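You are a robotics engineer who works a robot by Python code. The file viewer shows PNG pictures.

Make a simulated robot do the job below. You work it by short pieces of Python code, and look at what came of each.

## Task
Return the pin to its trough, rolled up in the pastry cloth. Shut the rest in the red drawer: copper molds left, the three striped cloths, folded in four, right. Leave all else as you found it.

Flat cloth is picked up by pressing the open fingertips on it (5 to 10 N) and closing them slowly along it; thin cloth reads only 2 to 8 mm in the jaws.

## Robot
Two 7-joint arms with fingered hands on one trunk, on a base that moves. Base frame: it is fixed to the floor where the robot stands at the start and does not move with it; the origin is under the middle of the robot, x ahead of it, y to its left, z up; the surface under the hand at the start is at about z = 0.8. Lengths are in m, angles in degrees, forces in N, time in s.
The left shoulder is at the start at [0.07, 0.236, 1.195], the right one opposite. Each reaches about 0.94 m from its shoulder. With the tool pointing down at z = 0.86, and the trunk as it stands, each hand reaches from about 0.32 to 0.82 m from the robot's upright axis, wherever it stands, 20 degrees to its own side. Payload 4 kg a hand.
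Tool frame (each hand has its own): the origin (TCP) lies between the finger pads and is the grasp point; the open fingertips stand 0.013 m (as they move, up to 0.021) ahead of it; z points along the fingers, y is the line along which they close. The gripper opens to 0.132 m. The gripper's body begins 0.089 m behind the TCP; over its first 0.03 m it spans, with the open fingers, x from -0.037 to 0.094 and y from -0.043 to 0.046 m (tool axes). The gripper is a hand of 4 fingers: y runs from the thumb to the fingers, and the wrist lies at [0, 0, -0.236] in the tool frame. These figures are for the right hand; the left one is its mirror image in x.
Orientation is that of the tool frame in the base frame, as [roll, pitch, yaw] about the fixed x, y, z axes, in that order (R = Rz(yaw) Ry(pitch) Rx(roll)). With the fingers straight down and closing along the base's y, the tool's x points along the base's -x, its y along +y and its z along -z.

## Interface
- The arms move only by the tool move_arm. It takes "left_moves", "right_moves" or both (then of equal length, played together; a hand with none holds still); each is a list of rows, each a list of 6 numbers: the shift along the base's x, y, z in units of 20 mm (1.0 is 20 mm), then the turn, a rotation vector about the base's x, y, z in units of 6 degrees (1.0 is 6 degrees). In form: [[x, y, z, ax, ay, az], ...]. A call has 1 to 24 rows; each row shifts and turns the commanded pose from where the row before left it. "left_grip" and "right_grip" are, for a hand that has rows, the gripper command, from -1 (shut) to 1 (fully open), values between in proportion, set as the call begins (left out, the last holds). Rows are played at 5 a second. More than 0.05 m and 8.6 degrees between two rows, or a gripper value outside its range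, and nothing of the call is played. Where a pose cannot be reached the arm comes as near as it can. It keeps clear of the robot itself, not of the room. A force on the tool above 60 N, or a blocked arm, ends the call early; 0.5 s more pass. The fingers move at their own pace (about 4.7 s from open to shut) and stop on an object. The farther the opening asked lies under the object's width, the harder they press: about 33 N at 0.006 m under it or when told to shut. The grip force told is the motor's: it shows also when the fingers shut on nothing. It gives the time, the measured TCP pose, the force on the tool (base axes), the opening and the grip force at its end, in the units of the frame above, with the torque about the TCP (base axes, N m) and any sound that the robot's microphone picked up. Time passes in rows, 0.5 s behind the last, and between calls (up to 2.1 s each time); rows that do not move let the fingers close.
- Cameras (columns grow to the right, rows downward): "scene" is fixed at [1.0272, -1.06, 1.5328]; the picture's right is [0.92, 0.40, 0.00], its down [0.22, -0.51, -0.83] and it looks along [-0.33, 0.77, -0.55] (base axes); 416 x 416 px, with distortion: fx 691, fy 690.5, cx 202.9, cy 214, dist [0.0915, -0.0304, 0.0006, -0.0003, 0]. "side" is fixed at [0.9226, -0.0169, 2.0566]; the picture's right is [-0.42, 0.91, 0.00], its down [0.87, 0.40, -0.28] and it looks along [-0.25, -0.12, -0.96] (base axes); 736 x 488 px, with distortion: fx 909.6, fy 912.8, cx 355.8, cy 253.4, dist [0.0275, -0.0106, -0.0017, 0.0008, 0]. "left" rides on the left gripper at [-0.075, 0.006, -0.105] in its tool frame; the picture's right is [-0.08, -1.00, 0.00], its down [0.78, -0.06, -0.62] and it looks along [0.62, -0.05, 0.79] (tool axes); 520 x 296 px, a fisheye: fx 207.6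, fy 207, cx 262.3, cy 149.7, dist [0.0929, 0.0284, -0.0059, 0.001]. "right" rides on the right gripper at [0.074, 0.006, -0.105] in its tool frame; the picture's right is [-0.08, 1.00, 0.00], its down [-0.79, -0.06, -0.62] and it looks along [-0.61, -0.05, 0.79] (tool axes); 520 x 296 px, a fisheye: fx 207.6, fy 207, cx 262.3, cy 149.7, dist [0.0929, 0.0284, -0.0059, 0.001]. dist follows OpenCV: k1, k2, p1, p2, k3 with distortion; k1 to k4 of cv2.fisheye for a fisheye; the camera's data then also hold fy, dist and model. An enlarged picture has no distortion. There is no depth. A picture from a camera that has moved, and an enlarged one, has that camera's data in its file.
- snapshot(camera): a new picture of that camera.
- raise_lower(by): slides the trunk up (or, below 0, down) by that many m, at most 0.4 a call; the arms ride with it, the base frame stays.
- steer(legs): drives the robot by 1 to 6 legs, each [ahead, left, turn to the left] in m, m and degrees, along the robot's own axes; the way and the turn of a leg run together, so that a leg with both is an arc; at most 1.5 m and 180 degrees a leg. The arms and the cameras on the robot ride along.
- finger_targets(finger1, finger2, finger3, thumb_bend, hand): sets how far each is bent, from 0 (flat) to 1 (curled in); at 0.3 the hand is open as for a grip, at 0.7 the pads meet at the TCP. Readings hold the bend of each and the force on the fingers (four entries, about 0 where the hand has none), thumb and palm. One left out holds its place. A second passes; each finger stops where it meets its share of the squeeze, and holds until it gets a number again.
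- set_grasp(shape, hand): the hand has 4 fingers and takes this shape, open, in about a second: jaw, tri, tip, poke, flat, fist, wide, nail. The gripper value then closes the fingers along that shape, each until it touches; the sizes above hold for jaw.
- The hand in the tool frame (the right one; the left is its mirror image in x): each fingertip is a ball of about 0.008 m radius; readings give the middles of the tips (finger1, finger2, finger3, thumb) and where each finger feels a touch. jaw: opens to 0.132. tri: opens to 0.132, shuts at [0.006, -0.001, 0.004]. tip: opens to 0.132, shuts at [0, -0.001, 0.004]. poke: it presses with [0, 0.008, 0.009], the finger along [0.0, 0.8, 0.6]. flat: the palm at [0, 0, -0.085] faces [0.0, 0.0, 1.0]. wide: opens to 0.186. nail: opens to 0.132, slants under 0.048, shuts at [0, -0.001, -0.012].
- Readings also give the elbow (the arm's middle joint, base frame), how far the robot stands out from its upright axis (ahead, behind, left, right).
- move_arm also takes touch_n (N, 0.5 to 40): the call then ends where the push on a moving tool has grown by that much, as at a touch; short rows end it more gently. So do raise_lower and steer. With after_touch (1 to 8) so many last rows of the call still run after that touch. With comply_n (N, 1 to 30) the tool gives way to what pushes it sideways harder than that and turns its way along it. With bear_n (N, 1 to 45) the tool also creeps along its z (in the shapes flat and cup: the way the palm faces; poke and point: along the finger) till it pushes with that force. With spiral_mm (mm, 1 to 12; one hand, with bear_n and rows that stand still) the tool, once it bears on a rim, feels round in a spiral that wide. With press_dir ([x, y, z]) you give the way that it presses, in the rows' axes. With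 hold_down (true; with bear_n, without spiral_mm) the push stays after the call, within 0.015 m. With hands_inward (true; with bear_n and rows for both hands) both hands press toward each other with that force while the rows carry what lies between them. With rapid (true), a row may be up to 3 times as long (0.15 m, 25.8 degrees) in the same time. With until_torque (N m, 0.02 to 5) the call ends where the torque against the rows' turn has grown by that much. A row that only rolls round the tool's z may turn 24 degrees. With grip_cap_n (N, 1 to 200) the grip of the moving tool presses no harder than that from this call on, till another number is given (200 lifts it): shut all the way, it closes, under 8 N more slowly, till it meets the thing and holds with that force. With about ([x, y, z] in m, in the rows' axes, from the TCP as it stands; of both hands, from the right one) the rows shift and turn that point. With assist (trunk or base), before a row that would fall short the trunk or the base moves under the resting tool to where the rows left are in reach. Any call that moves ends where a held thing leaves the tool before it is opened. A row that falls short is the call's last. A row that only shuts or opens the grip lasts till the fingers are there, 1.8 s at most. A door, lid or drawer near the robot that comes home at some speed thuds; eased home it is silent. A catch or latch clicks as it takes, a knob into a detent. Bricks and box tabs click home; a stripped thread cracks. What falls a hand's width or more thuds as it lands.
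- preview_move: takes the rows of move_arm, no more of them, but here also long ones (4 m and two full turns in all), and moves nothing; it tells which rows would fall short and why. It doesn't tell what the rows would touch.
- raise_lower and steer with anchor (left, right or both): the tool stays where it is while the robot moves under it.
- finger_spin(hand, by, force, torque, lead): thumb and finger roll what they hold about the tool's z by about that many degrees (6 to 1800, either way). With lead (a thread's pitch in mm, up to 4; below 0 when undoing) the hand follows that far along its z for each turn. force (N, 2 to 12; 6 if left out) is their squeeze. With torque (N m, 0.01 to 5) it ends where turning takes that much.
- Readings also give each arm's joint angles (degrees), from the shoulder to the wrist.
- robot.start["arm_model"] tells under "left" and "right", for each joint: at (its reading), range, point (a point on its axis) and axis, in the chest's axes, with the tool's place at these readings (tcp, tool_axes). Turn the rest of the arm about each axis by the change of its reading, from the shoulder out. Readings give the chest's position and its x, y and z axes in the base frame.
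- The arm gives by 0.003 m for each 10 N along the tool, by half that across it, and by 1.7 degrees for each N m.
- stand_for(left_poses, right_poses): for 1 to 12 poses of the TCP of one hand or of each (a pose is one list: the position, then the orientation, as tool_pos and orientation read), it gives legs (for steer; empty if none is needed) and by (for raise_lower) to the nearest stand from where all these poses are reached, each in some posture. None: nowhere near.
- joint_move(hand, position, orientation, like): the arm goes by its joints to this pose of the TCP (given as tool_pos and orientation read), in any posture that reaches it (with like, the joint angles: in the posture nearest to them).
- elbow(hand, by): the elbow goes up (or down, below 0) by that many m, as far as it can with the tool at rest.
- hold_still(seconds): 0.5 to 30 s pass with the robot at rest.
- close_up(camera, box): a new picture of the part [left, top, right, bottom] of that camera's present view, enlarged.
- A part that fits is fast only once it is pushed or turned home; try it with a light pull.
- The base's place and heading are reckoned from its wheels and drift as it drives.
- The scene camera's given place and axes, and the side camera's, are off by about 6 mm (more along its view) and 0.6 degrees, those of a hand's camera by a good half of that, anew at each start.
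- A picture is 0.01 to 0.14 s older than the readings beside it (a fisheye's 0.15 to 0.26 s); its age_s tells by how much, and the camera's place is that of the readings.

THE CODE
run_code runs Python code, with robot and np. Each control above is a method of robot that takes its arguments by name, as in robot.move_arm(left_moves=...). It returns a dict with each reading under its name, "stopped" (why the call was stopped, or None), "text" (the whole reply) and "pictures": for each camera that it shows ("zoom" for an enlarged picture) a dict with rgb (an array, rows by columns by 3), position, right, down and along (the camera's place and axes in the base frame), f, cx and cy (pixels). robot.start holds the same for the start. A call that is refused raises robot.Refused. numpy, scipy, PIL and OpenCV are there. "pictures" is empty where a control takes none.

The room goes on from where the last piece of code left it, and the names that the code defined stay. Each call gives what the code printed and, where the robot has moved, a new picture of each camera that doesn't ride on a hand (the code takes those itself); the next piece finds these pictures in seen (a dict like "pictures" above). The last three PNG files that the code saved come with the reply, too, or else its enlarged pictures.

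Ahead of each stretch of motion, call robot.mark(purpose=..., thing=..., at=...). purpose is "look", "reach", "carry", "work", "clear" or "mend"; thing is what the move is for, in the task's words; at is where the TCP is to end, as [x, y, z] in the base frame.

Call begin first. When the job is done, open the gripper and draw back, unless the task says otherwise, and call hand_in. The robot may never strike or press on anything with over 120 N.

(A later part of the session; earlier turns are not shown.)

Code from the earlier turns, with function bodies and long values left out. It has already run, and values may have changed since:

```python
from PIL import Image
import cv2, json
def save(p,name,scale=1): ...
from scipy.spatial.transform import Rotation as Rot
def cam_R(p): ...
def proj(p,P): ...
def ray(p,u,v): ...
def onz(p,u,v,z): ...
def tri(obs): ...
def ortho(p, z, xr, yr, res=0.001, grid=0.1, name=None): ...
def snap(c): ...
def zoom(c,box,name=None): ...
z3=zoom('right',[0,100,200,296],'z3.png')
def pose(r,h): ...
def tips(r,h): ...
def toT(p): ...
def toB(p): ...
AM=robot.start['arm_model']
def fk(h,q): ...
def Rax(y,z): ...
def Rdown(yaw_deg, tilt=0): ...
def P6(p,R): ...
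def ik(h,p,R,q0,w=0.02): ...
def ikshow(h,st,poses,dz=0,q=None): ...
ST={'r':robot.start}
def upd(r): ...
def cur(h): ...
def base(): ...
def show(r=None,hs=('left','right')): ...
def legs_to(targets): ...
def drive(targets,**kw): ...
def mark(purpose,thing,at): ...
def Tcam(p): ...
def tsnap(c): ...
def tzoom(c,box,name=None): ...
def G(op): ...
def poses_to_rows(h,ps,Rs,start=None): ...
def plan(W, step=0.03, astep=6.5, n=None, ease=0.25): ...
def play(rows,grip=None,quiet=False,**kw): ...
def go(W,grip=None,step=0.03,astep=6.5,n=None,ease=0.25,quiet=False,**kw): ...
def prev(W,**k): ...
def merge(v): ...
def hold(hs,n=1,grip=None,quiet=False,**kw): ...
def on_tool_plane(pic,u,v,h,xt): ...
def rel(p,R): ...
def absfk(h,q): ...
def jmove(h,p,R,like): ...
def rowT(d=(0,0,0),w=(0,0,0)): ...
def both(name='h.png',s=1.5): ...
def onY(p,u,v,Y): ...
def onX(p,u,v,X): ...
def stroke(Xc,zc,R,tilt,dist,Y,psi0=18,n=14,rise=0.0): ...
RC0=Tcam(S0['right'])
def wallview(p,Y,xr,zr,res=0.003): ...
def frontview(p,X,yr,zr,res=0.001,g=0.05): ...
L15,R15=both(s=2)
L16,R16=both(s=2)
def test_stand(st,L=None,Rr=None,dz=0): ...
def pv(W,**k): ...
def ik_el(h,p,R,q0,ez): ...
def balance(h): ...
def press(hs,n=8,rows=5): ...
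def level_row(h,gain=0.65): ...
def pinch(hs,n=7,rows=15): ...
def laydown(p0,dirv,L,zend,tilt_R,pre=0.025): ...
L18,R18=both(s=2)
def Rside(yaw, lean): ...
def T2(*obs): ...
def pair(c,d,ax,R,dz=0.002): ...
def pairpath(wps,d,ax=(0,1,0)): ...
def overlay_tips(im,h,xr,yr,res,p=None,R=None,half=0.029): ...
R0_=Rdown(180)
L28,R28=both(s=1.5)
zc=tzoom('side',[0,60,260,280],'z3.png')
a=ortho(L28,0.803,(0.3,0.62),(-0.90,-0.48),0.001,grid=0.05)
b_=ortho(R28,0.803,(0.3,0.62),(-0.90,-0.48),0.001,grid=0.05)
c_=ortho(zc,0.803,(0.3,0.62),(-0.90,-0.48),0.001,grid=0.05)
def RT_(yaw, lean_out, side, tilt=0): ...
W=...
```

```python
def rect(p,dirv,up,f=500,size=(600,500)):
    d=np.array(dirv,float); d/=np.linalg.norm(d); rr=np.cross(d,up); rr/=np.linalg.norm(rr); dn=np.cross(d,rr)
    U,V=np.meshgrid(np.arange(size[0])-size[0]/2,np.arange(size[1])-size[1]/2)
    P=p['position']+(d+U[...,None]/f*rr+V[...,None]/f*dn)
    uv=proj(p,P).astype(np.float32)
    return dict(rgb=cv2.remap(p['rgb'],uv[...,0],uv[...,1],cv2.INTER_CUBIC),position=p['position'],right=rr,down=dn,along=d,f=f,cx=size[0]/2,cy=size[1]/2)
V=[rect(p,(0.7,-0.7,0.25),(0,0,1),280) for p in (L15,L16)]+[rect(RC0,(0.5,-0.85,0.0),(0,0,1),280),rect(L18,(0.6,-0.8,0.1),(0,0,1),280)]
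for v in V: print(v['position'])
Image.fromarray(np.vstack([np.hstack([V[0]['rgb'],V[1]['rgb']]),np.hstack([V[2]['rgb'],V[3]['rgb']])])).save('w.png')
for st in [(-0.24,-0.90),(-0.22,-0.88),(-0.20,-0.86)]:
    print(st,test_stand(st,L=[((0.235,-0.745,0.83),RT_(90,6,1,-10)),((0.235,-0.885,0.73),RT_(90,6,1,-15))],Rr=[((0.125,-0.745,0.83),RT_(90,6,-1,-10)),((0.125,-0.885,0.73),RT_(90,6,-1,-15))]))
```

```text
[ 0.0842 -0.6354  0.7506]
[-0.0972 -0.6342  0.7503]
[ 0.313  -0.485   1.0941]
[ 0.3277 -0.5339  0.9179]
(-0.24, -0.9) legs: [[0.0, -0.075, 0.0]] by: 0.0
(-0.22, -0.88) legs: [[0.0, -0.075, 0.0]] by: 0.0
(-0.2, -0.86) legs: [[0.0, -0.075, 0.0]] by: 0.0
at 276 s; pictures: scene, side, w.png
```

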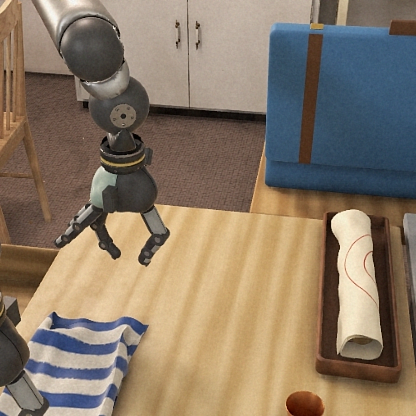

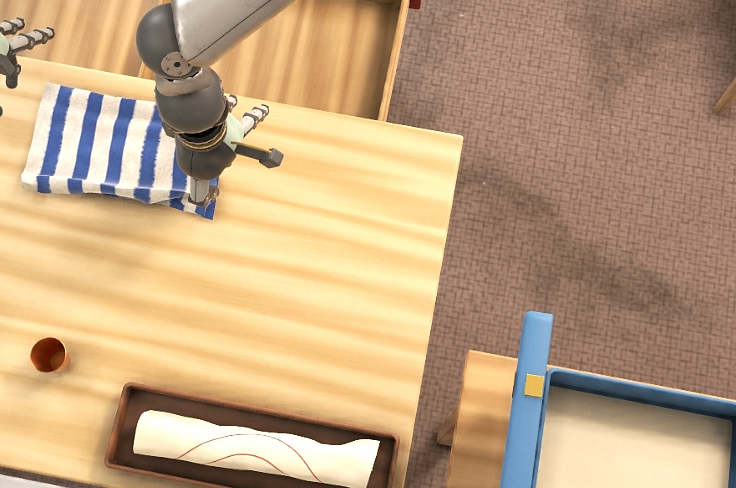

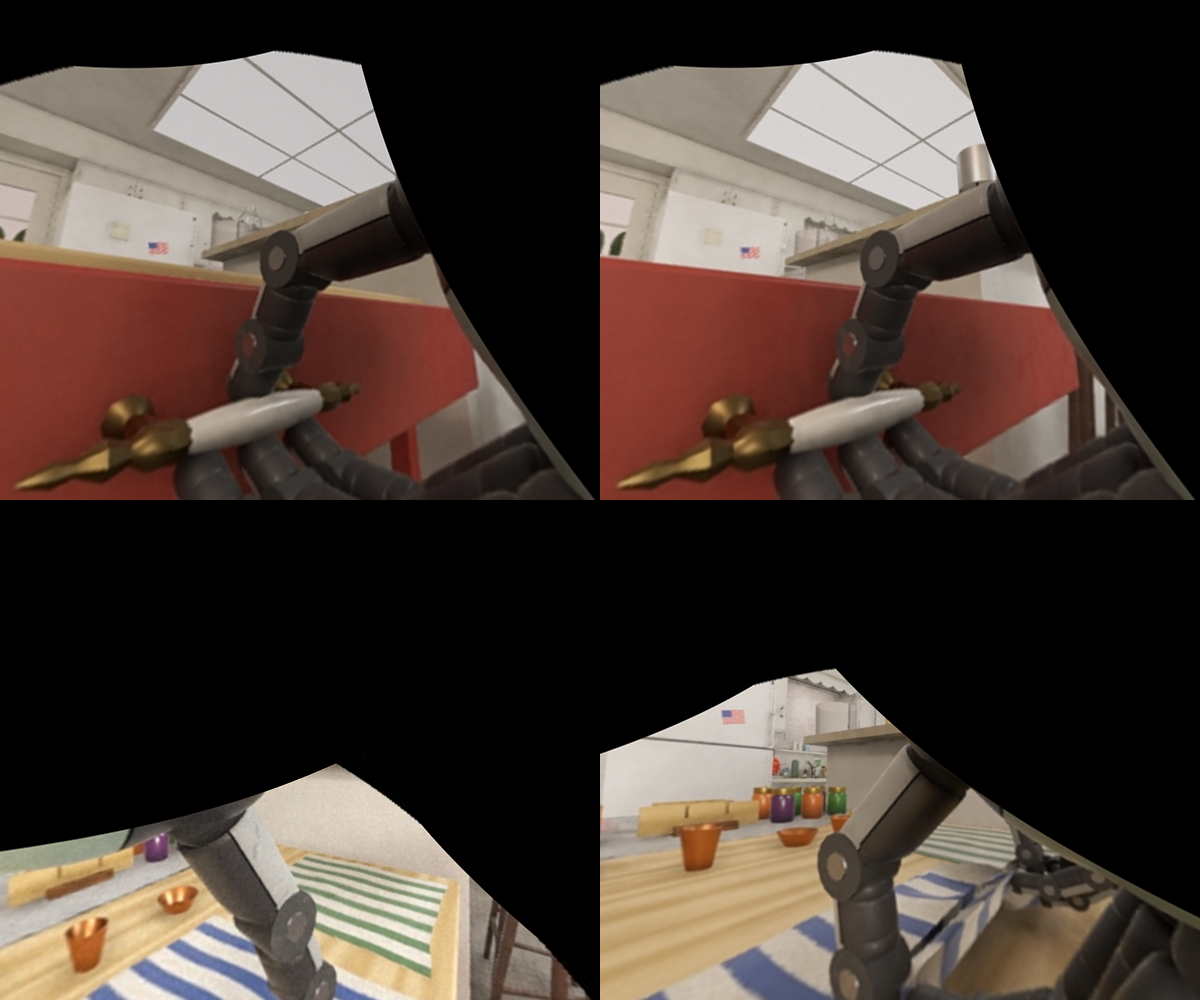

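```python
print('slab far corner (lower)',T2((V[0],203,257),(V[1],186,263),(V[3],204,243)),'upper',T2((V[0],202,252),(V[1],185,258),(V[3],203,237)))
for Y in (-1.2,-1.25,-1.3):
    print(Y,onY(V[0],320,207,Y),onY(V[1],330,204,Y),onY(V[3],285,225,Y))
RZ=Tcam(z3)
for Y in (-1.2,-1.25,-1.3,-1.35): print(Y,onY(RZ,5,312,Y),onY(RZ,190,323,Y),onY(RZ,5,347,Y),onY(RZ,180,349,Y))
```

```text
slab far corner (lower) (array([ 1.4084, -1.2622,  1.0641]), 0.0085) upper (array([ 1.4018, -1.2515,  1.0886]), 0.0089)
-1.2 [ 0.5684 -1.2     1.0639] [ 0.3516 -1.2     1.0623] [ 0.8862 -1.2     1.0837]
-1.25 [ 0.6113 -1.25    1.0917] [ 0.3912 -1.25    1.0898] [ 0.9282 -1.25    1.0961]
-1.3 [ 0.6542 -1.3     1.1194] [ 0.4309 -1.3     1.1174] [ 0.9701 -1.3     1.1086]
-1.2 [ 0.5428 -1.2     1.0648] [ 0.7986 -1.2     1.0639] [ 0.5756 -1.2     1.0947] [ 0.8106 -1.2     1.0974]
-1.25 [ 0.5589 -1.25    1.0627] [ 0.8325 -1.25    1.0617] [ 0.5939 -1.25    1.0947] [ 0.8454 -1.25    1.0977]
-1.3 [ 0.5749 -1.3     1.0607] [ 0.8665 -1.3     1.0596] [ 0.6123 -1.3     1.0948] [ 0.8802 -1.3     1.0979]
-1.35 [ 0.591  -1.35    1.0586] [ 0.9005 -1.35    1.0575] [ 0.6307 -1.35    1.0948] [ 0.915  -1.35    1.0981]
at 276 s; pictures: none, as the robot has not moved
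```

```python
def drawer_poses(Y0,Y1,ln=6,Xc=0.175,d=0.11,z1=0.735):
    Rr=[((Xc+d/2,Y0,0.90),RT_(270,ln,1,-5)),((Xc+d/2,Y0,0.83),RT_(270,ln,1,-10)),((Xc+d/2,Y1,z1),RT_(270,ln,1,-15))]
    L=[((Xc-d/2,Y0,0.90),RT_(270,ln,-1,-5)),((Xc-d/2,Y0,0.83),RT_(270,ln,-1,-10)),((Xc-d/2,Y1,z1),RT_(270,ln,-1,-15))]
    return L,Rr
for st in [(-0.24,-0.80),(-0.24,-0.85),(-0.28,-0.80),(-0.20,-0.80)]:
    L,Rr=drawer_poses(-1.04,-0.905); print(st,test_stand(st,L=L,Rr=Rr))
L,Rr=drawer_poses(-1.04,-0.905)
ikshow('left',(-0.24,-0.83),L,0,(110,20,-120,100,-65,15,70)); ikshow('right',(-0.24,-0.83),Rr,0,(110,10,-125,90,-60,15,-90))
for ln in (6,):
    W={'right':[((0.505,-0.74,0.895),RT_(260,ln,1,-0.6)),((0.498,-0.665,0.86),RT_(270,ln,1,-0.6)),((0.498,-0.665,0.815),None),((0.498,-0.665,0.96),None)],
       'left':[((0.385,-0.56,0.895),RT_(260,ln,-1,-0.3)),((0.388,-0.665,0.86),RT_(270,ln,-1,-0.3)),((0.388,-0.665,0.815),None),((0.388,-0.665,0.96),None)]}
    print(ln,pv(W))
```

```text
(-0.24, -0.8) legs: [[0.0, -0.075, 0.0]] by: 0.0
(-0.24, -0.85) legs: [] by: 0.0
(-0.28, -0.8) legs: [[0.075, -0.075, 0.0]] by: 0.0
(-0.2, -0.8) legs: [[0.0, -0.075, 0.0]] by: 0.0
[ 0.12 -1.04  0.9 ] [ 108.  -20. -102.   92.  -69.    9.  113.] 0.0 0.0 elbow [0.37 0.09 0.09]
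[ 0.12 -1.04  0.83] [ 100.  -18. -109.   94.  -61.   -2.  112.] 0.0 0.0 elbow [0.38 0.1  0.04]
[ 0.12  -0.905  0.735] [  91.    3. -123.  112.  -45.  -20.  101.] 0.0 0.0 elbow [ 0.41  0.23 -0.01]
[ 0.23 -1.04  0.9 ] [ 121.   30. -132.  110.  -65.   22. -107.] 0.0 0.0 elbow [ 0.34 -0.39  0.15]
[ 0.23 -1.04  0.83] [ 113.   24. -134.  107.  -63.   15. -105.] 0.0 0.0 elbow [ 0.38 -0.35  0.11]
[ 0.23  -0.905  0.735] [  97.   -2. -132.   85.  -64.   15.  -96.] 0.0 0.0 elbow [ 0.41 -0.2   0.02]
6 (28, 'every row is in reach')
at 276 s; pictures: scene, side
```

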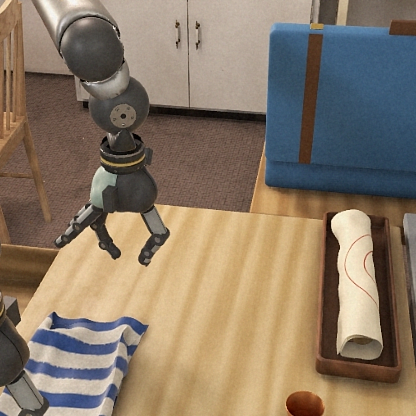

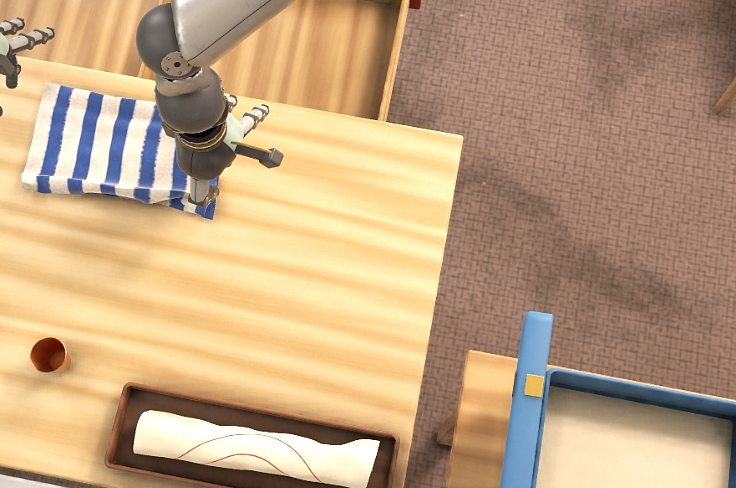

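```python
mark('reach','blue striped cloth',(0.498,-0.665,0.815))
RF=RT_(270,7,1,-0.6); RN=RT_(270,7,-1,-0.3)
W={'right':[((0.505,-0.76,0.895),RT_(255,7,1,-0.6)),((0.498,-0.667,0.858),RF)],
   'left':[((0.385,-0.55,0.895),RT_(255,7,-1,-0.3)),((0.388,-0.667,0.856),RN)]}
r=go(W,grip={'left':G(0.052),'right':G(0.052)})
L29,R29=both(s=1.5)
xr=(0.33,0.57);yr=(-0.84,-0.49)
a=overlay_tips(ortho(L29,0.803,xr,yr,0.0006,grid=0.05),'left',xr,yr,0.0006,half=0.034)
b_=overlay_tips(ortho(R29,0.803,xr,yr,0.0006,grid=0.05),'right',xr,yr,0.0006,half=0.034)
Image.fromarray(np.hstack([a,b_])).save('o.png')
```

```text
t 280.3 stopped None base [-0.042  -0.7051 -0.3   ] chest z 1.1964
  right [ 0.4985 -0.6664  0.8572] y [ 0.   -1.    0.02] z [-0.12 -0.02 -0.99] F [ 0.3 -0.2  0.2] gap 0.0505 gf 0.0 ff [0.0, 0.1, 0.0, 0.0, 0.1, 0.0] 
     q [109.7, -7.7, -129.6, 74.2, -55.2, 36.1, -96.6]
  left [ 0.388  -0.6676  0.8559] y [-0.   -1.    0.01] z [ 0.11 -0.01 -0.99] F [0.3 0.1 0.4] gap 0.0513 gf 0.1 ff [0.0, 0.0, 0.0, 0.0, 0.0, 0.0] 
     q [106.2, 14.9, -113.1, 118.3, -67.3, -1.6, 101.4]
at 280 s; pictures: scene, side, h.png, o.png
```

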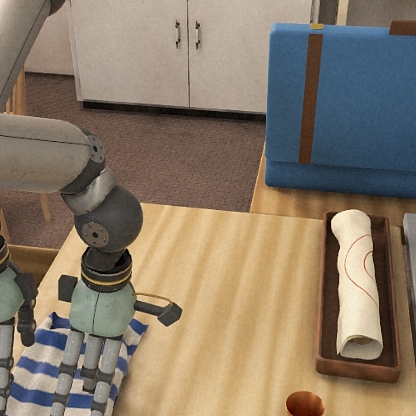

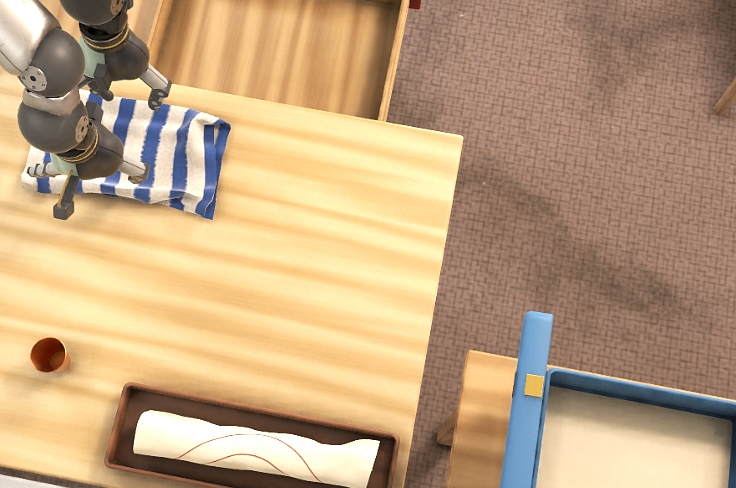

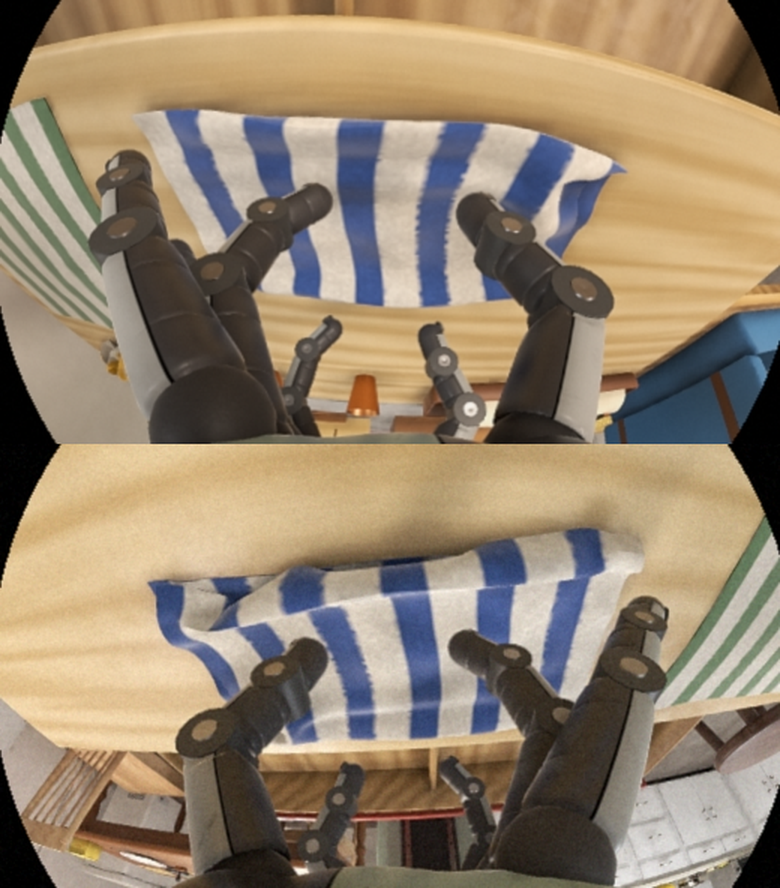

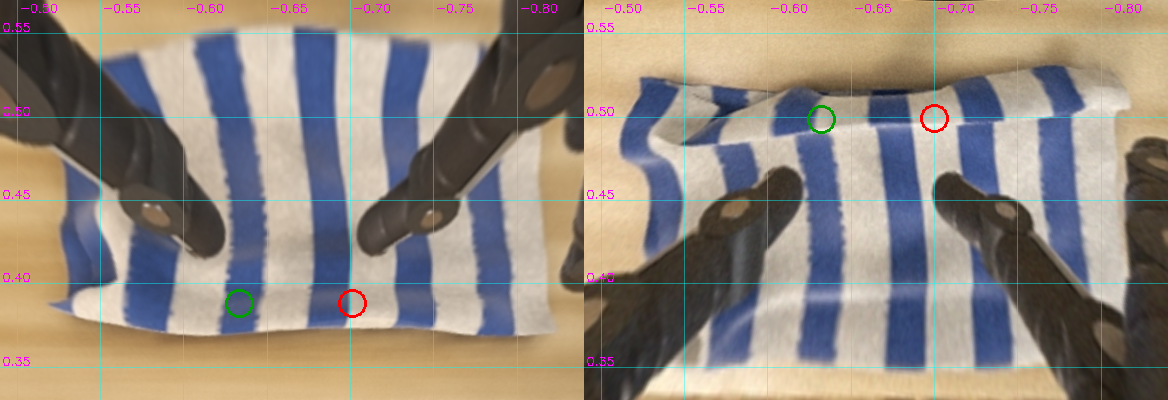

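```python
go({'left':[((0.387,-0.671,0.817),RN)],'right':[((0.496,-0.665,0.819),RF)]},step=0.018,quiet=True)
r=press(['left','right'],n=7,rows=5)
mark('work','blue striped cloth',(0.496,-0.665,0.96))
r=pinch(['left','right'],n=7,rows=13)
L29,R29=both(s=2)
```

```text
left [ 0.3876 -0.671   0.8126] balance,F,xoff [ 0.139  7.393 -0.004]
right [ 0.4954 -0.6652  0.8139] balance,F,xoff [ 0.617  5.929 -0.005]
t 285.9 stopped None base [-0.042  -0.7051 -0.3   ] chest z 1.1943
  left [ 0.3879 -0.6707  0.8134] y [ 0.   -1.    0.01] z [ 0.13 -0.01 -0.99] F [0.2 0.9 7.7] gap 0.0 gf 29.3 ff [0.1, 0.0, 0.1, 0.0, 0.1, 0.0] 
     q [101.5, 13.2, -116.1, 115.6, -65.1, -7.1, 100.4]
  right [ 0.4947 -0.6652  0.814 ] y [ 0.   -1.    0.01] z [-0.12 -0.01 -0.99] F [-0.3  1.2  7.6] gap 0.0015 gf 33.1 ff [0.0, 0.0, 0.0, 0.0, 0.0, 0.1] 
     q [103.0, -7.5, -127.8, 71.0, -57.6, 31.0, -99.6]
left [0.01, 0.69, 0.03, 0.7] [[-0.0227, 0.1019, -0.0119], [0.0001, 0.0103, 0.0058], [0.0222, 0.1007, -0.0087], [0.0, -0.0103, 0.0044]]
right [0.04, 0.68, 0.02, 0.7] [[0.0226, 0.099, -0.0092], [-0.0003, 0.0108, 0.0049], [-0.0236, 0.1011, -0.0105], [0.0002, -0.0075, 0.0047]]
at 286 s; pictures: scene, side, h.png
```

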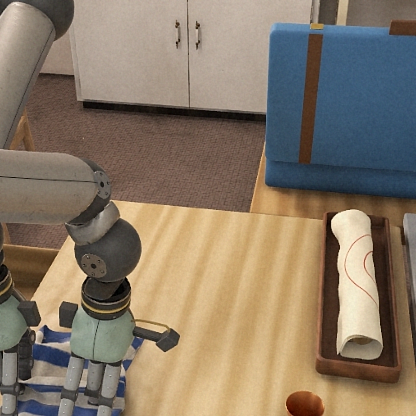

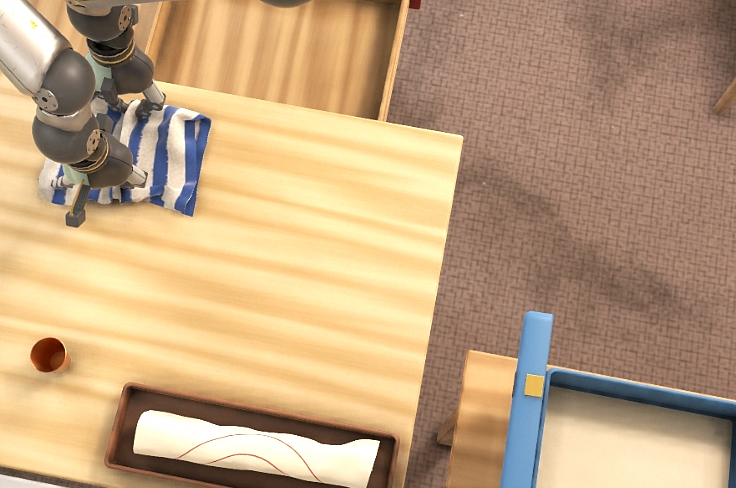

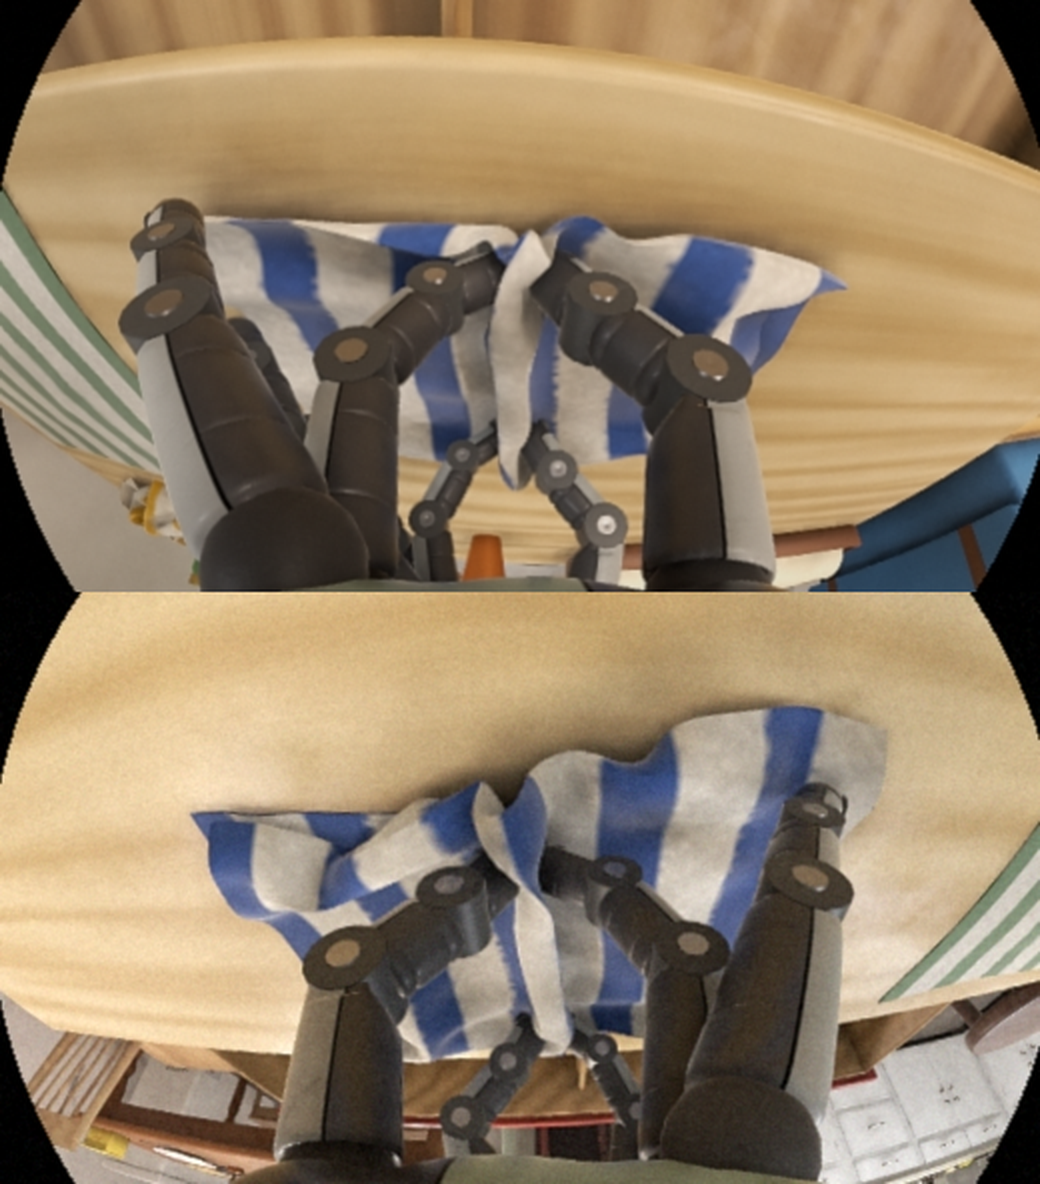

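```python
r=go({'left':[((0.388,-0.671,0.84),None),((0.388,-0.669,0.96),None)],'right':[((0.4955,-0.665,0.842),None),((0.497,-0.668,0.962),None)]},step=0.014)
L30,R30=both(s=2)
za=tzoom('scene',[0,270,180,416],'z1.png')
zc=tzoom('side',[0,60,220,240],'z3.png')
```

```text
t 289.5 stopped None base [-0.042  -0.7051 -0.3   ] chest z 1.1962
  left [ 0.3881 -0.6683  0.9569] y [ 0.01 -1.    0.01] z [ 0.12 -0.   -0.99] F [1.5 0.1 0.1] gap 0.0004 gf 33.0 ff [0.0, 0.0, 0.1, 0.0, 0.0, 0.1] 
     q [119.2, 17.1, -107.4, 121.4, -69.9, 12.3, 104.0]
  right [ 0.4973 -0.6684  0.9588] y [ 0.   -1.    0.02] z [-0.12 -0.02 -0.99] F [-1.1  0.2 -0.3] gap 0.0019 gf 33.0 ff [0.1, 0.0, 0.0, 0.0, 0.0, 0.0] 
     q [118.1, -5.1, -122.4, 74.7, -65.9, 42.5, -101.7]
at 292 s; pictures: scene, side, h.png, z1.png, z3.png
```

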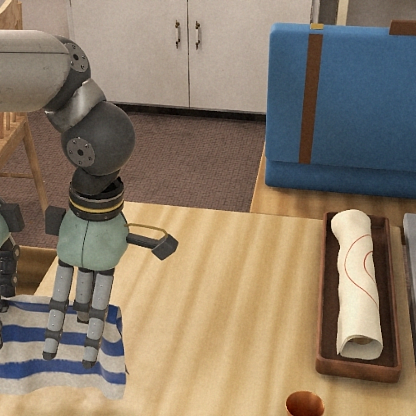

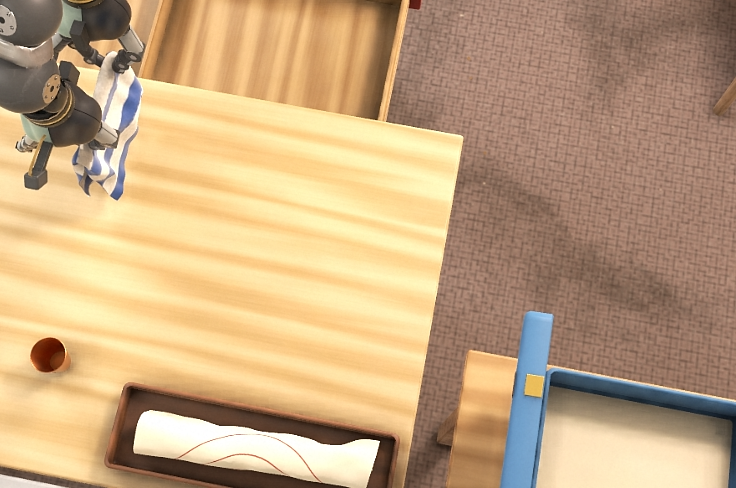

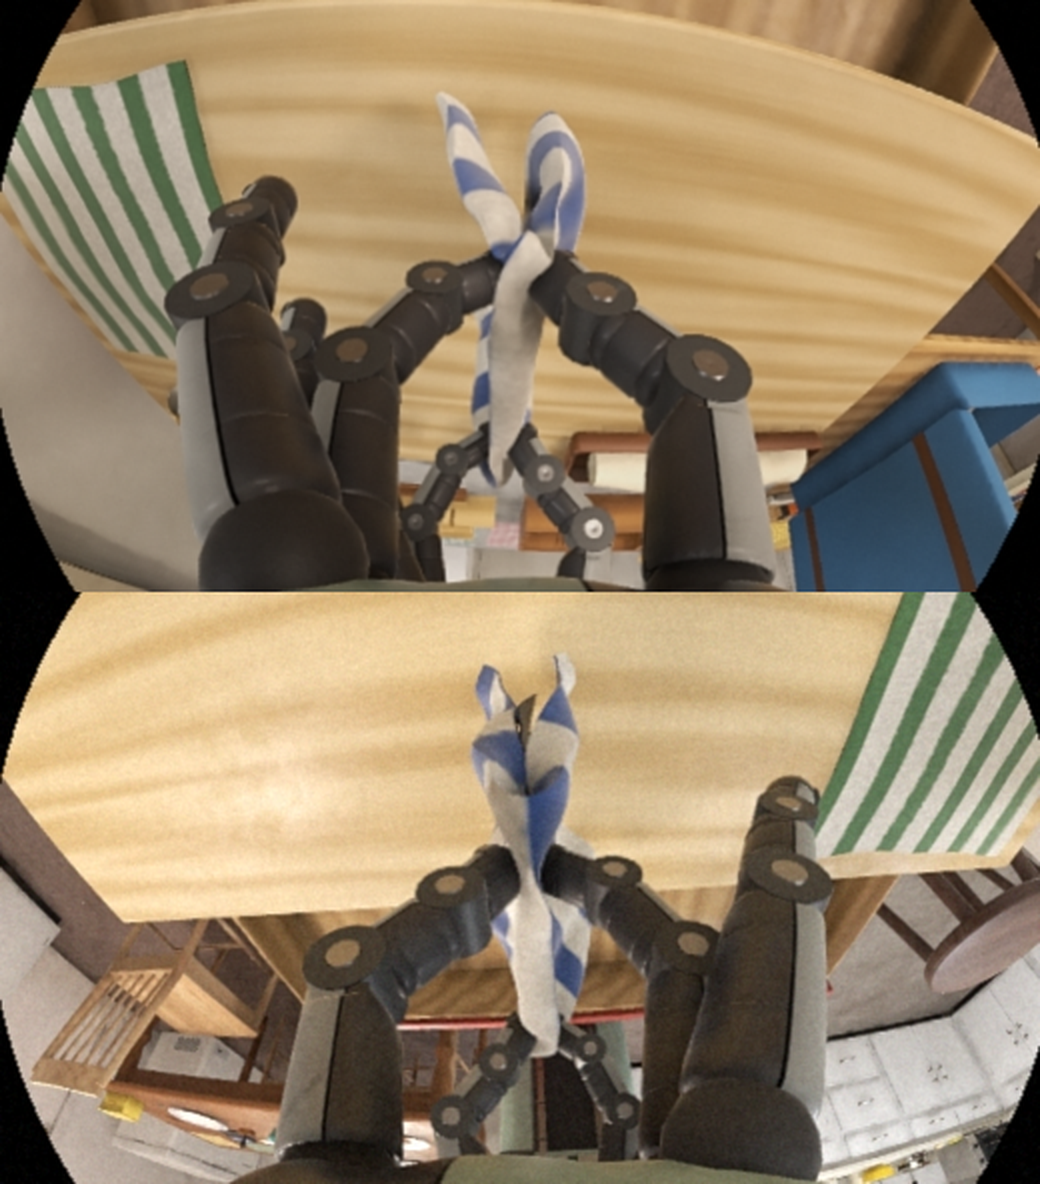

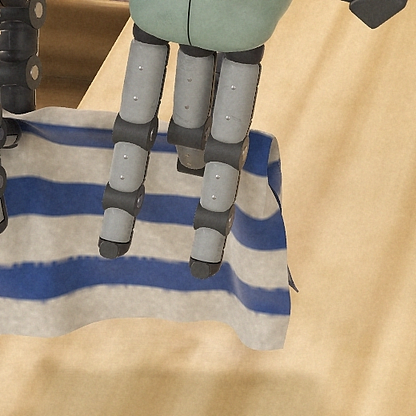

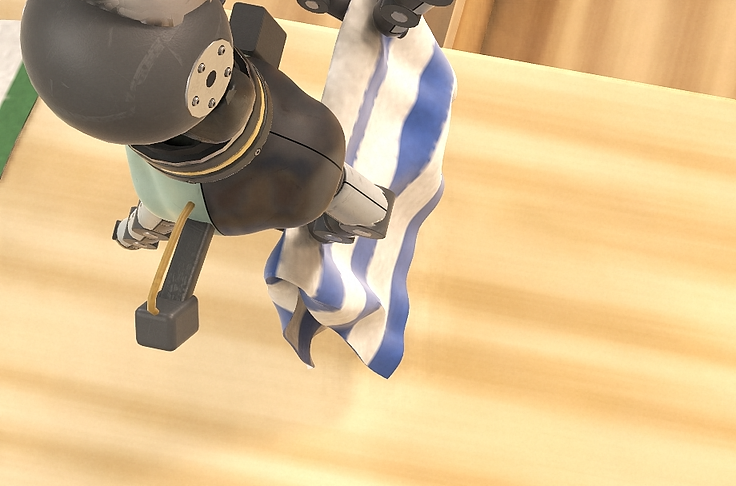

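```python
import inspect
show()
```

```text
t 289.5 stopped None base [-0.042  -0.7051 -0.3   ] chest z 1.1962
  left [ 0.3881 -0.6683  0.9569] y [ 0.01 -1.    0.01] z [ 0.12 -0.   -0.99] F [1.5 0.1 0.1] gap 0.0004 gf 33.0 ff [0.0, 0.0, 0.1, 0.0, 0.0, 0.1] 
     q [119.2, 17.1, -107.4, 121.4, -69.9, 12.3, 104.0]
  right [ 0.4973 -0.6684  0.9588] y [ 0.   -1.    0.02] z [-0.12 -0.02 -0.99] F [-1.1  0.2 -0.3] gap 0.0019 gf 33.0 ff [0.1, 0.0, 0.0, 0.0, 0.0, 0.0] 
     q [118.1, -5.1, -122.4, 74.7, -65.9, 42.5, -101.7]
at 292 s; pictures: none, as the robot has not moved
```

```python
sc=tsnap('scene'); sd=tsnap('side')
Image.fromarray(sc['rgb']).resize((832,832),Image.LANCZOS).save('sc.png')
Image.fromarray(sd['rgb']).resize((1104,732),Image.LANCZOS).save('sd.png')
L,R=both()
for Y0,Y1 in [(-1.04,-0.905),(-0.89,-0.755)]:
    l,r=drawer_poses(Y0,Y1,ln=7,Xc=0.172)
    print(test_stand((-0.24,-0.86,0),L=l,Rr=r))
```

```text
legs: [[0.075, 0.0, 0.0]] by: 0.1
legs: [[0.0, 0.0, 15.0]] by: -0.1
at 298 s; pictures: scene, side, sc.png, sd.png, h.png
```

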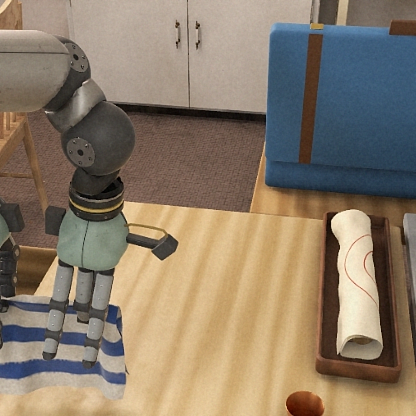

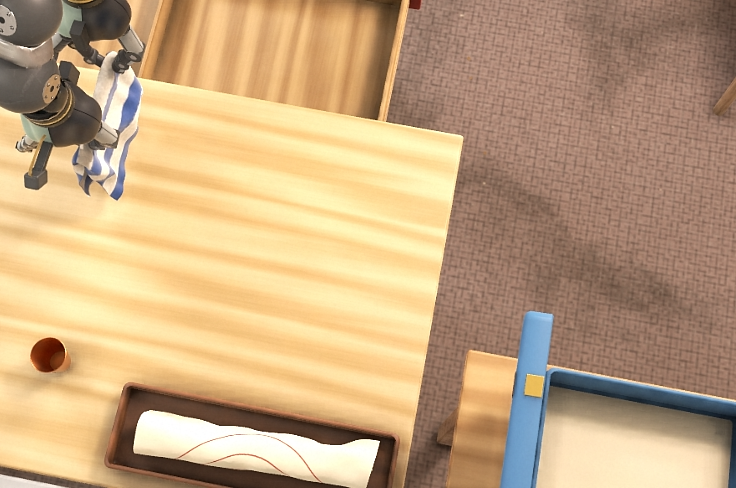

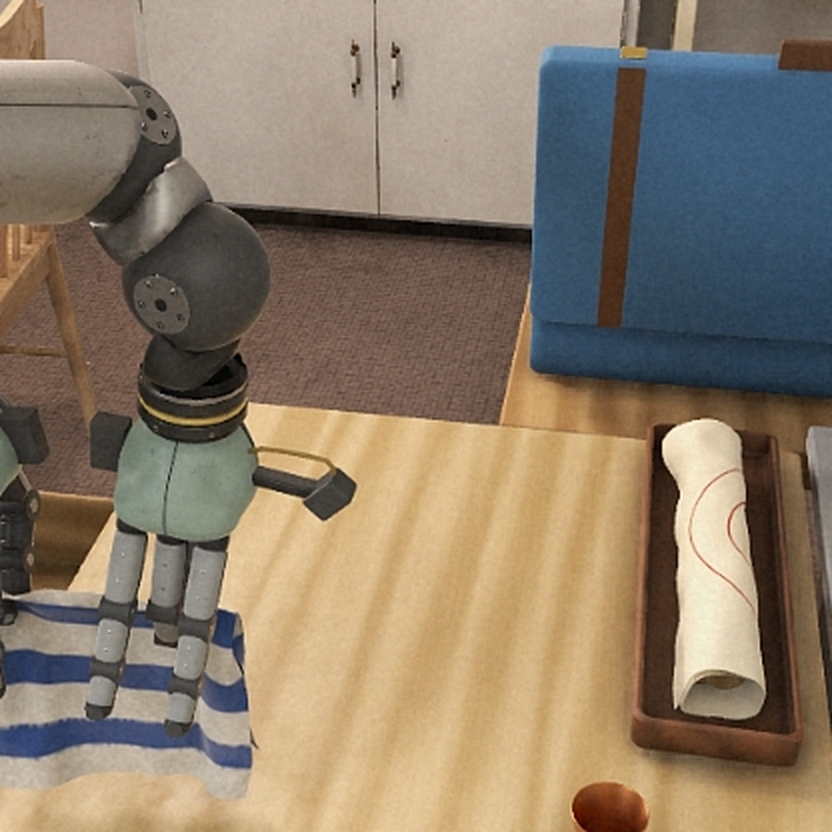

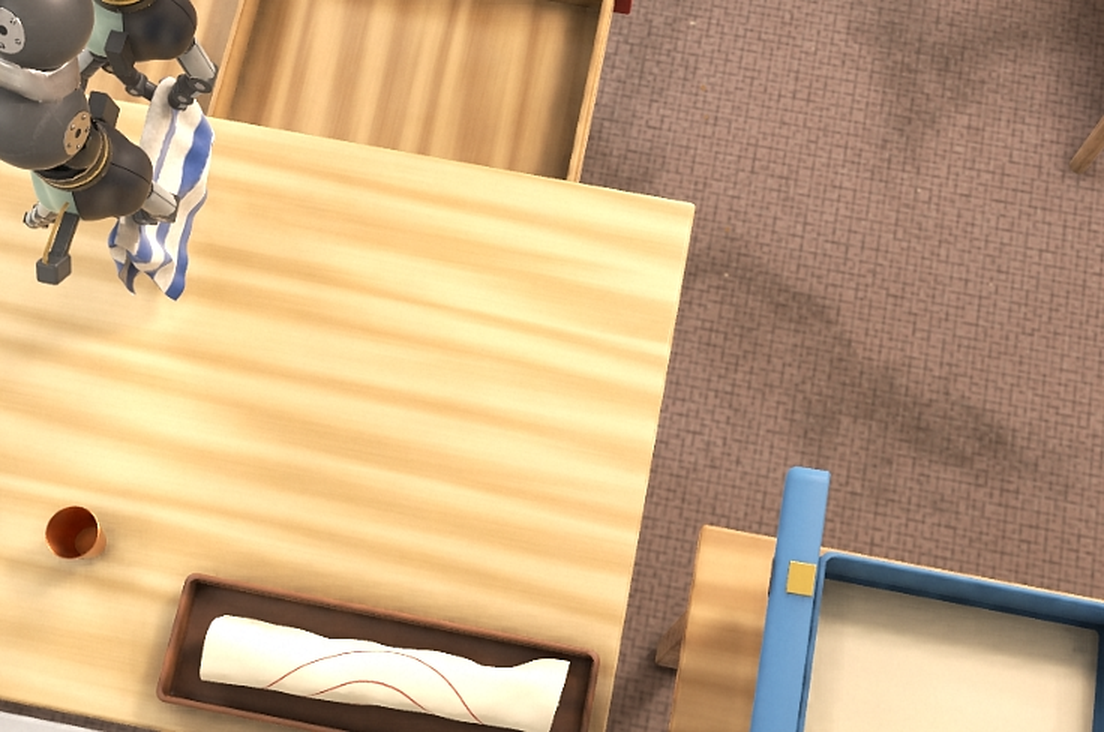

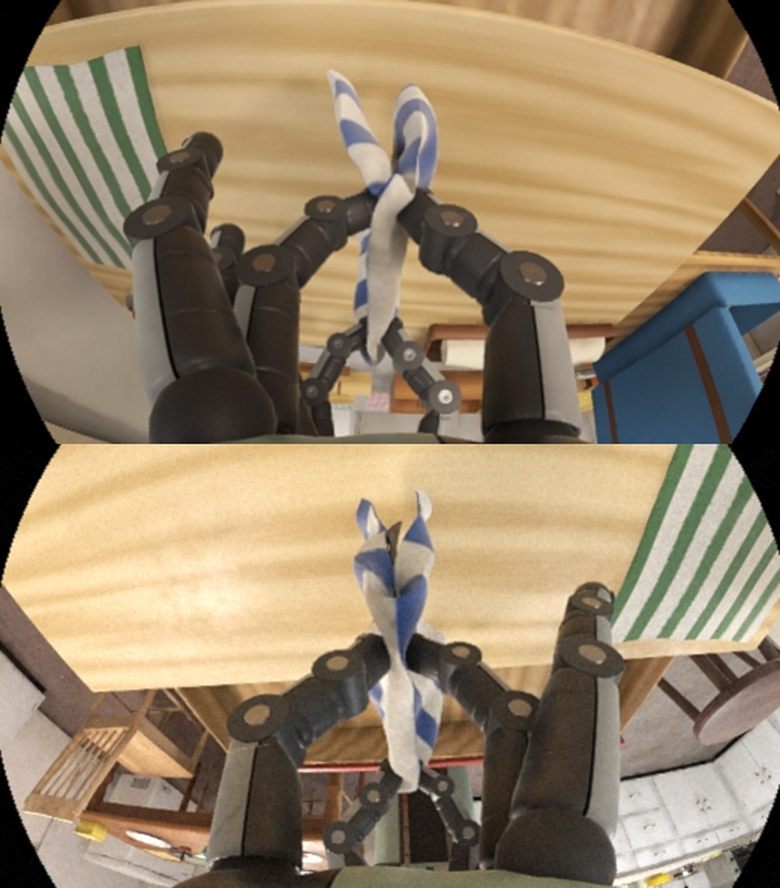

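```python
for st in [(-0.24,-0.85),(-0.2,-0.86),(-0.2,-0.9),(-0.24,-0.9),(-0.18,-0.9),(-0.22,-0.88),(-0.26,-0.9)]:
  for dz in (0,-0.05,-0.1):
    l,r=drawer_poses(-1.04,-0.905,ln=7,Xc=0.172)
    print(st,dz,test_stand(st+(0,),L=l,Rr=r,dz=dz))
```

```text
(-0.24, -0.85) 0 legs: [[0.075, 0.0, 0.0]] by: 0.1
(-0.24, -0.85) -0.05 legs: [] by: 0.1
(-0.24, -0.85) -0.1 legs: [[0.075, 0.0, 0.0]] by: 0.2
(-0.2, -0.86) 0 legs: [] by: 0.1
(-0.2, -0.86) -0.05 legs: [[0.075, 0.0, 0.0]] by: 0.2
(-0.2, -0.86) -0.1 legs: [] by: 0.2
(-0.2, -0.9) 0 legs: [[-0.075, 0.075, 0.0]] by: 0.0
(-0.2, -0.9) -0.05 legs: [[0.075, 0.0, 0.0]] by: 0.2
(-0.2, -0.9) -0.1 legs: [[-0.075, 0.075, 0.0]] by: 0.1
(-0.24, -0.9) 0 legs: [[0.075, 0.0, 0.0]] by: 0.1
(-0.24, -0.9) -0.05 legs: [[0.0, 0.075, 0.0]] by: 0.1
(-0.24, -0.9) -0.1 legs: [[0.075, 0.0, 0.0]] by: 0.2
(-0.18, -0.9) 0 legs: [] by: 0.1
(-0.18, -0.9) -0.05 legs: [[-0.075, 0.075, 0.0]] by: 0.1
(-0.18, -0.9) -0.1 legs: [] by: 0.2
(-0.22, -0.88) 0 legs: [[-0.075, 0.075, 0.0]] by: 0.0
(-0.22, -0.88) -0.05 legs: [[0.075, 0.0, 0.0]] by: 0.2
(-0.22, -0.88) -0.1 legs: [[-0.075, 0.075, 0.0]] by: 0.1
(-0.26, -0.9) 0 legs: [[0.075, 0.075, 0.0]] by: 0.1
(-0.26, -0.9) -0.05 legs: [[0.0, 0.075, 0.0]] by: 0.1
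(-0.26, -0.9) -0.1 legs: [[0.075, 0.075, 0.0]] by: 0.2
at 302 s; pictures: scene, side
```

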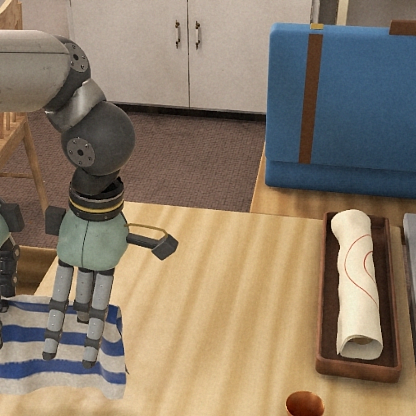

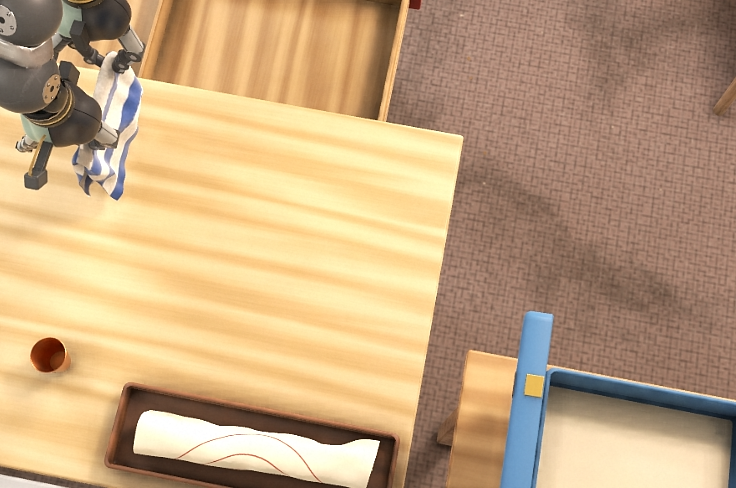

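```python
print(AM['left']['range']); print(AM['right']['range'])
ql=ST['r']['left_joint angles']; qr=ST['r']['right_joint angles']
for st in [(-0.26,-0.9),(-0.28,-0.95),(-0.30,-0.97)]:
    l,r=drawer_poses(-1.04,-0.905,ln=7,Xc=0.172)
    print(st); ikshow('left',st,l,q=ql); ikshow('right',st,r,q=qr)
    for i in range(3): print(i,test_stand(st+(0,),L=l[i:i+1]),'|',test_stand(st+(0,),Rr=r[i:i+1]))
```

```text
[[-66.0, 170.0], [-23.0, 147.0], [-147.0, 147.0], [2.0, 144.0], [-84.0, 84.0], [-115.0, 115.0], [-172.0, 172.0]]
[[-66.0, 170.0], [-23.0, 147.0], [-147.0, 147.0], [2.0, 144.0], [-84.0, 84.0], [-115.0, 115.0], [-172.0, 172.0]]
(-0.26, -0.9)
[ 0.117 -1.04   0.9  ] [ 111.   -9. -105.  105.  -65.    7.  115.] 0.0 0.0 elbow [0.38 0.15 0.11]
[ 0.117 -1.04   0.83 ] [ 102.   -8. -112.  106.  -57.   -4.  112.] 0.0 0.0 elbow [0.4  0.16 0.06]
[ 0.117 -0.905  0.735] [  94.   14. -128.  118.  -40.  -22.   93.] 0.0 0.0 elbow [0.41 0.3  0.01]
[ 0.227 -1.04   0.9  ] [ 119.   18. -130.  103.  -62.   27. -102.] 0.0 0.0 elbow [ 0.37 -0.32  0.15]
[ 0.227 -1.04   0.83 ] [ 111.   12. -133.   98.  -61.   21. -100.] 0.0 0.0 elbow [ 0.39 -0.28  0.11]
[ 0.227 -0.905  0.735] [  96.  -15. -136.   70.  -62.   26.  -96.] 0.0 0.0 elbow [ 0.4  -0.12  0.01]
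0 legs: [] by: 0.0 | legs: [] by: 0.0
1 legs: [] by: 0.0 | legs: [] by: 0.0
2 legs: [] by: 0.0 | legs: [[0.0, 0.0, 15.0]] by: 0.0
(-0.28, -0.95)
[ 0.117 -1.04   0.9  ] [ 111.   -1. -107.  111.  -65.    5.  111.] 0.0 0.0 elbow [0.39 0.2  0.11]
[ 0.117 -1.04   0.83 ] [ 102.    1. -113.  111.  -57.   -6.  107.] 0.0 0.0 elbow [0.41 0.21 0.06]
[ 0.117 -0.905  0.735] [  94.   24. -129.  120.  -39.  -20.   84.] 0.0 0.0 elbow [0.39 0.36 0.  ]
[ 0.227 -1.04   0.9  ] [ 117.   11. -128.   95.  -63.   30. -101.] 0.0 0.0 elbow [ 0.38 -0.27  0.14]
[ 0.227 -1.04   0.83 ] [ 109.    4. -132.   89.  -62.   26. -100.] 0.0 0.0 elbow [ 0.4  -0.24  0.1 ]
[ 0.227 -0.905  0.735] [  86.  -23. -130.   46.  -76.   25. -111.] 0.1 0.0 elbow [ 0.37 -0.08 -0.04]
0 legs: [] by: 0.0 | legs: [] by: 0.0
1 legs: [] by: 0.0 | legs: [] by: 0.0
2 legs: [] by: 0.0 | legs: [[0.0, 0.0, 15.0]] by: 0.0
(-0.3, -0.97)
[ 0.117 -1.04   0.9  ] [ 111.    3. -108.  111.  -64.    5.  108.] 0.0 0.0 elbow [0.4  0.22 0.11]
[ 0.117 -1.04   0.83 ] [ 102.    5. -114.  111.  -56.   -5.  103.] 0.0 0.0 elbow [0.41 0.24 0.06]
[ 0.117 -0.905  0.735] [  94.   28. -129.  118.  -39.  -17.   79.] 0.0 0.0 elbow [0.38 0.38 0.  ]
[ 0.227 -1.04   0.9  ] [ 116.    6. -128.   88.  -63.   33. -103.] 0.0 0.0 elbow [ 0.39 -0.25  0.13]
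[ 0.227 -1.04   0.83 ] [ 108.    0. -132.   82.  -62.   29. -102.] 0.0 0.0 elbow [ 0.4  -0.21  0.09]
[ 0.227 -0.905  0.735] [  80.  -23. -116.   35.  -84.   11. -122.] 11.3 2.3 elbow [ 0.37 -0.07 -0.07]
0 legs: [] by: 0.0 | legs: [] by: 0.0
1 legs: [] by: 0.0 | legs: [] by: 0.0
2 legs: [] by: 0.0 | legs: [[0.0, 0.0, 15.0]] by: -0.1
at 302 s; pictures: scene, side
```

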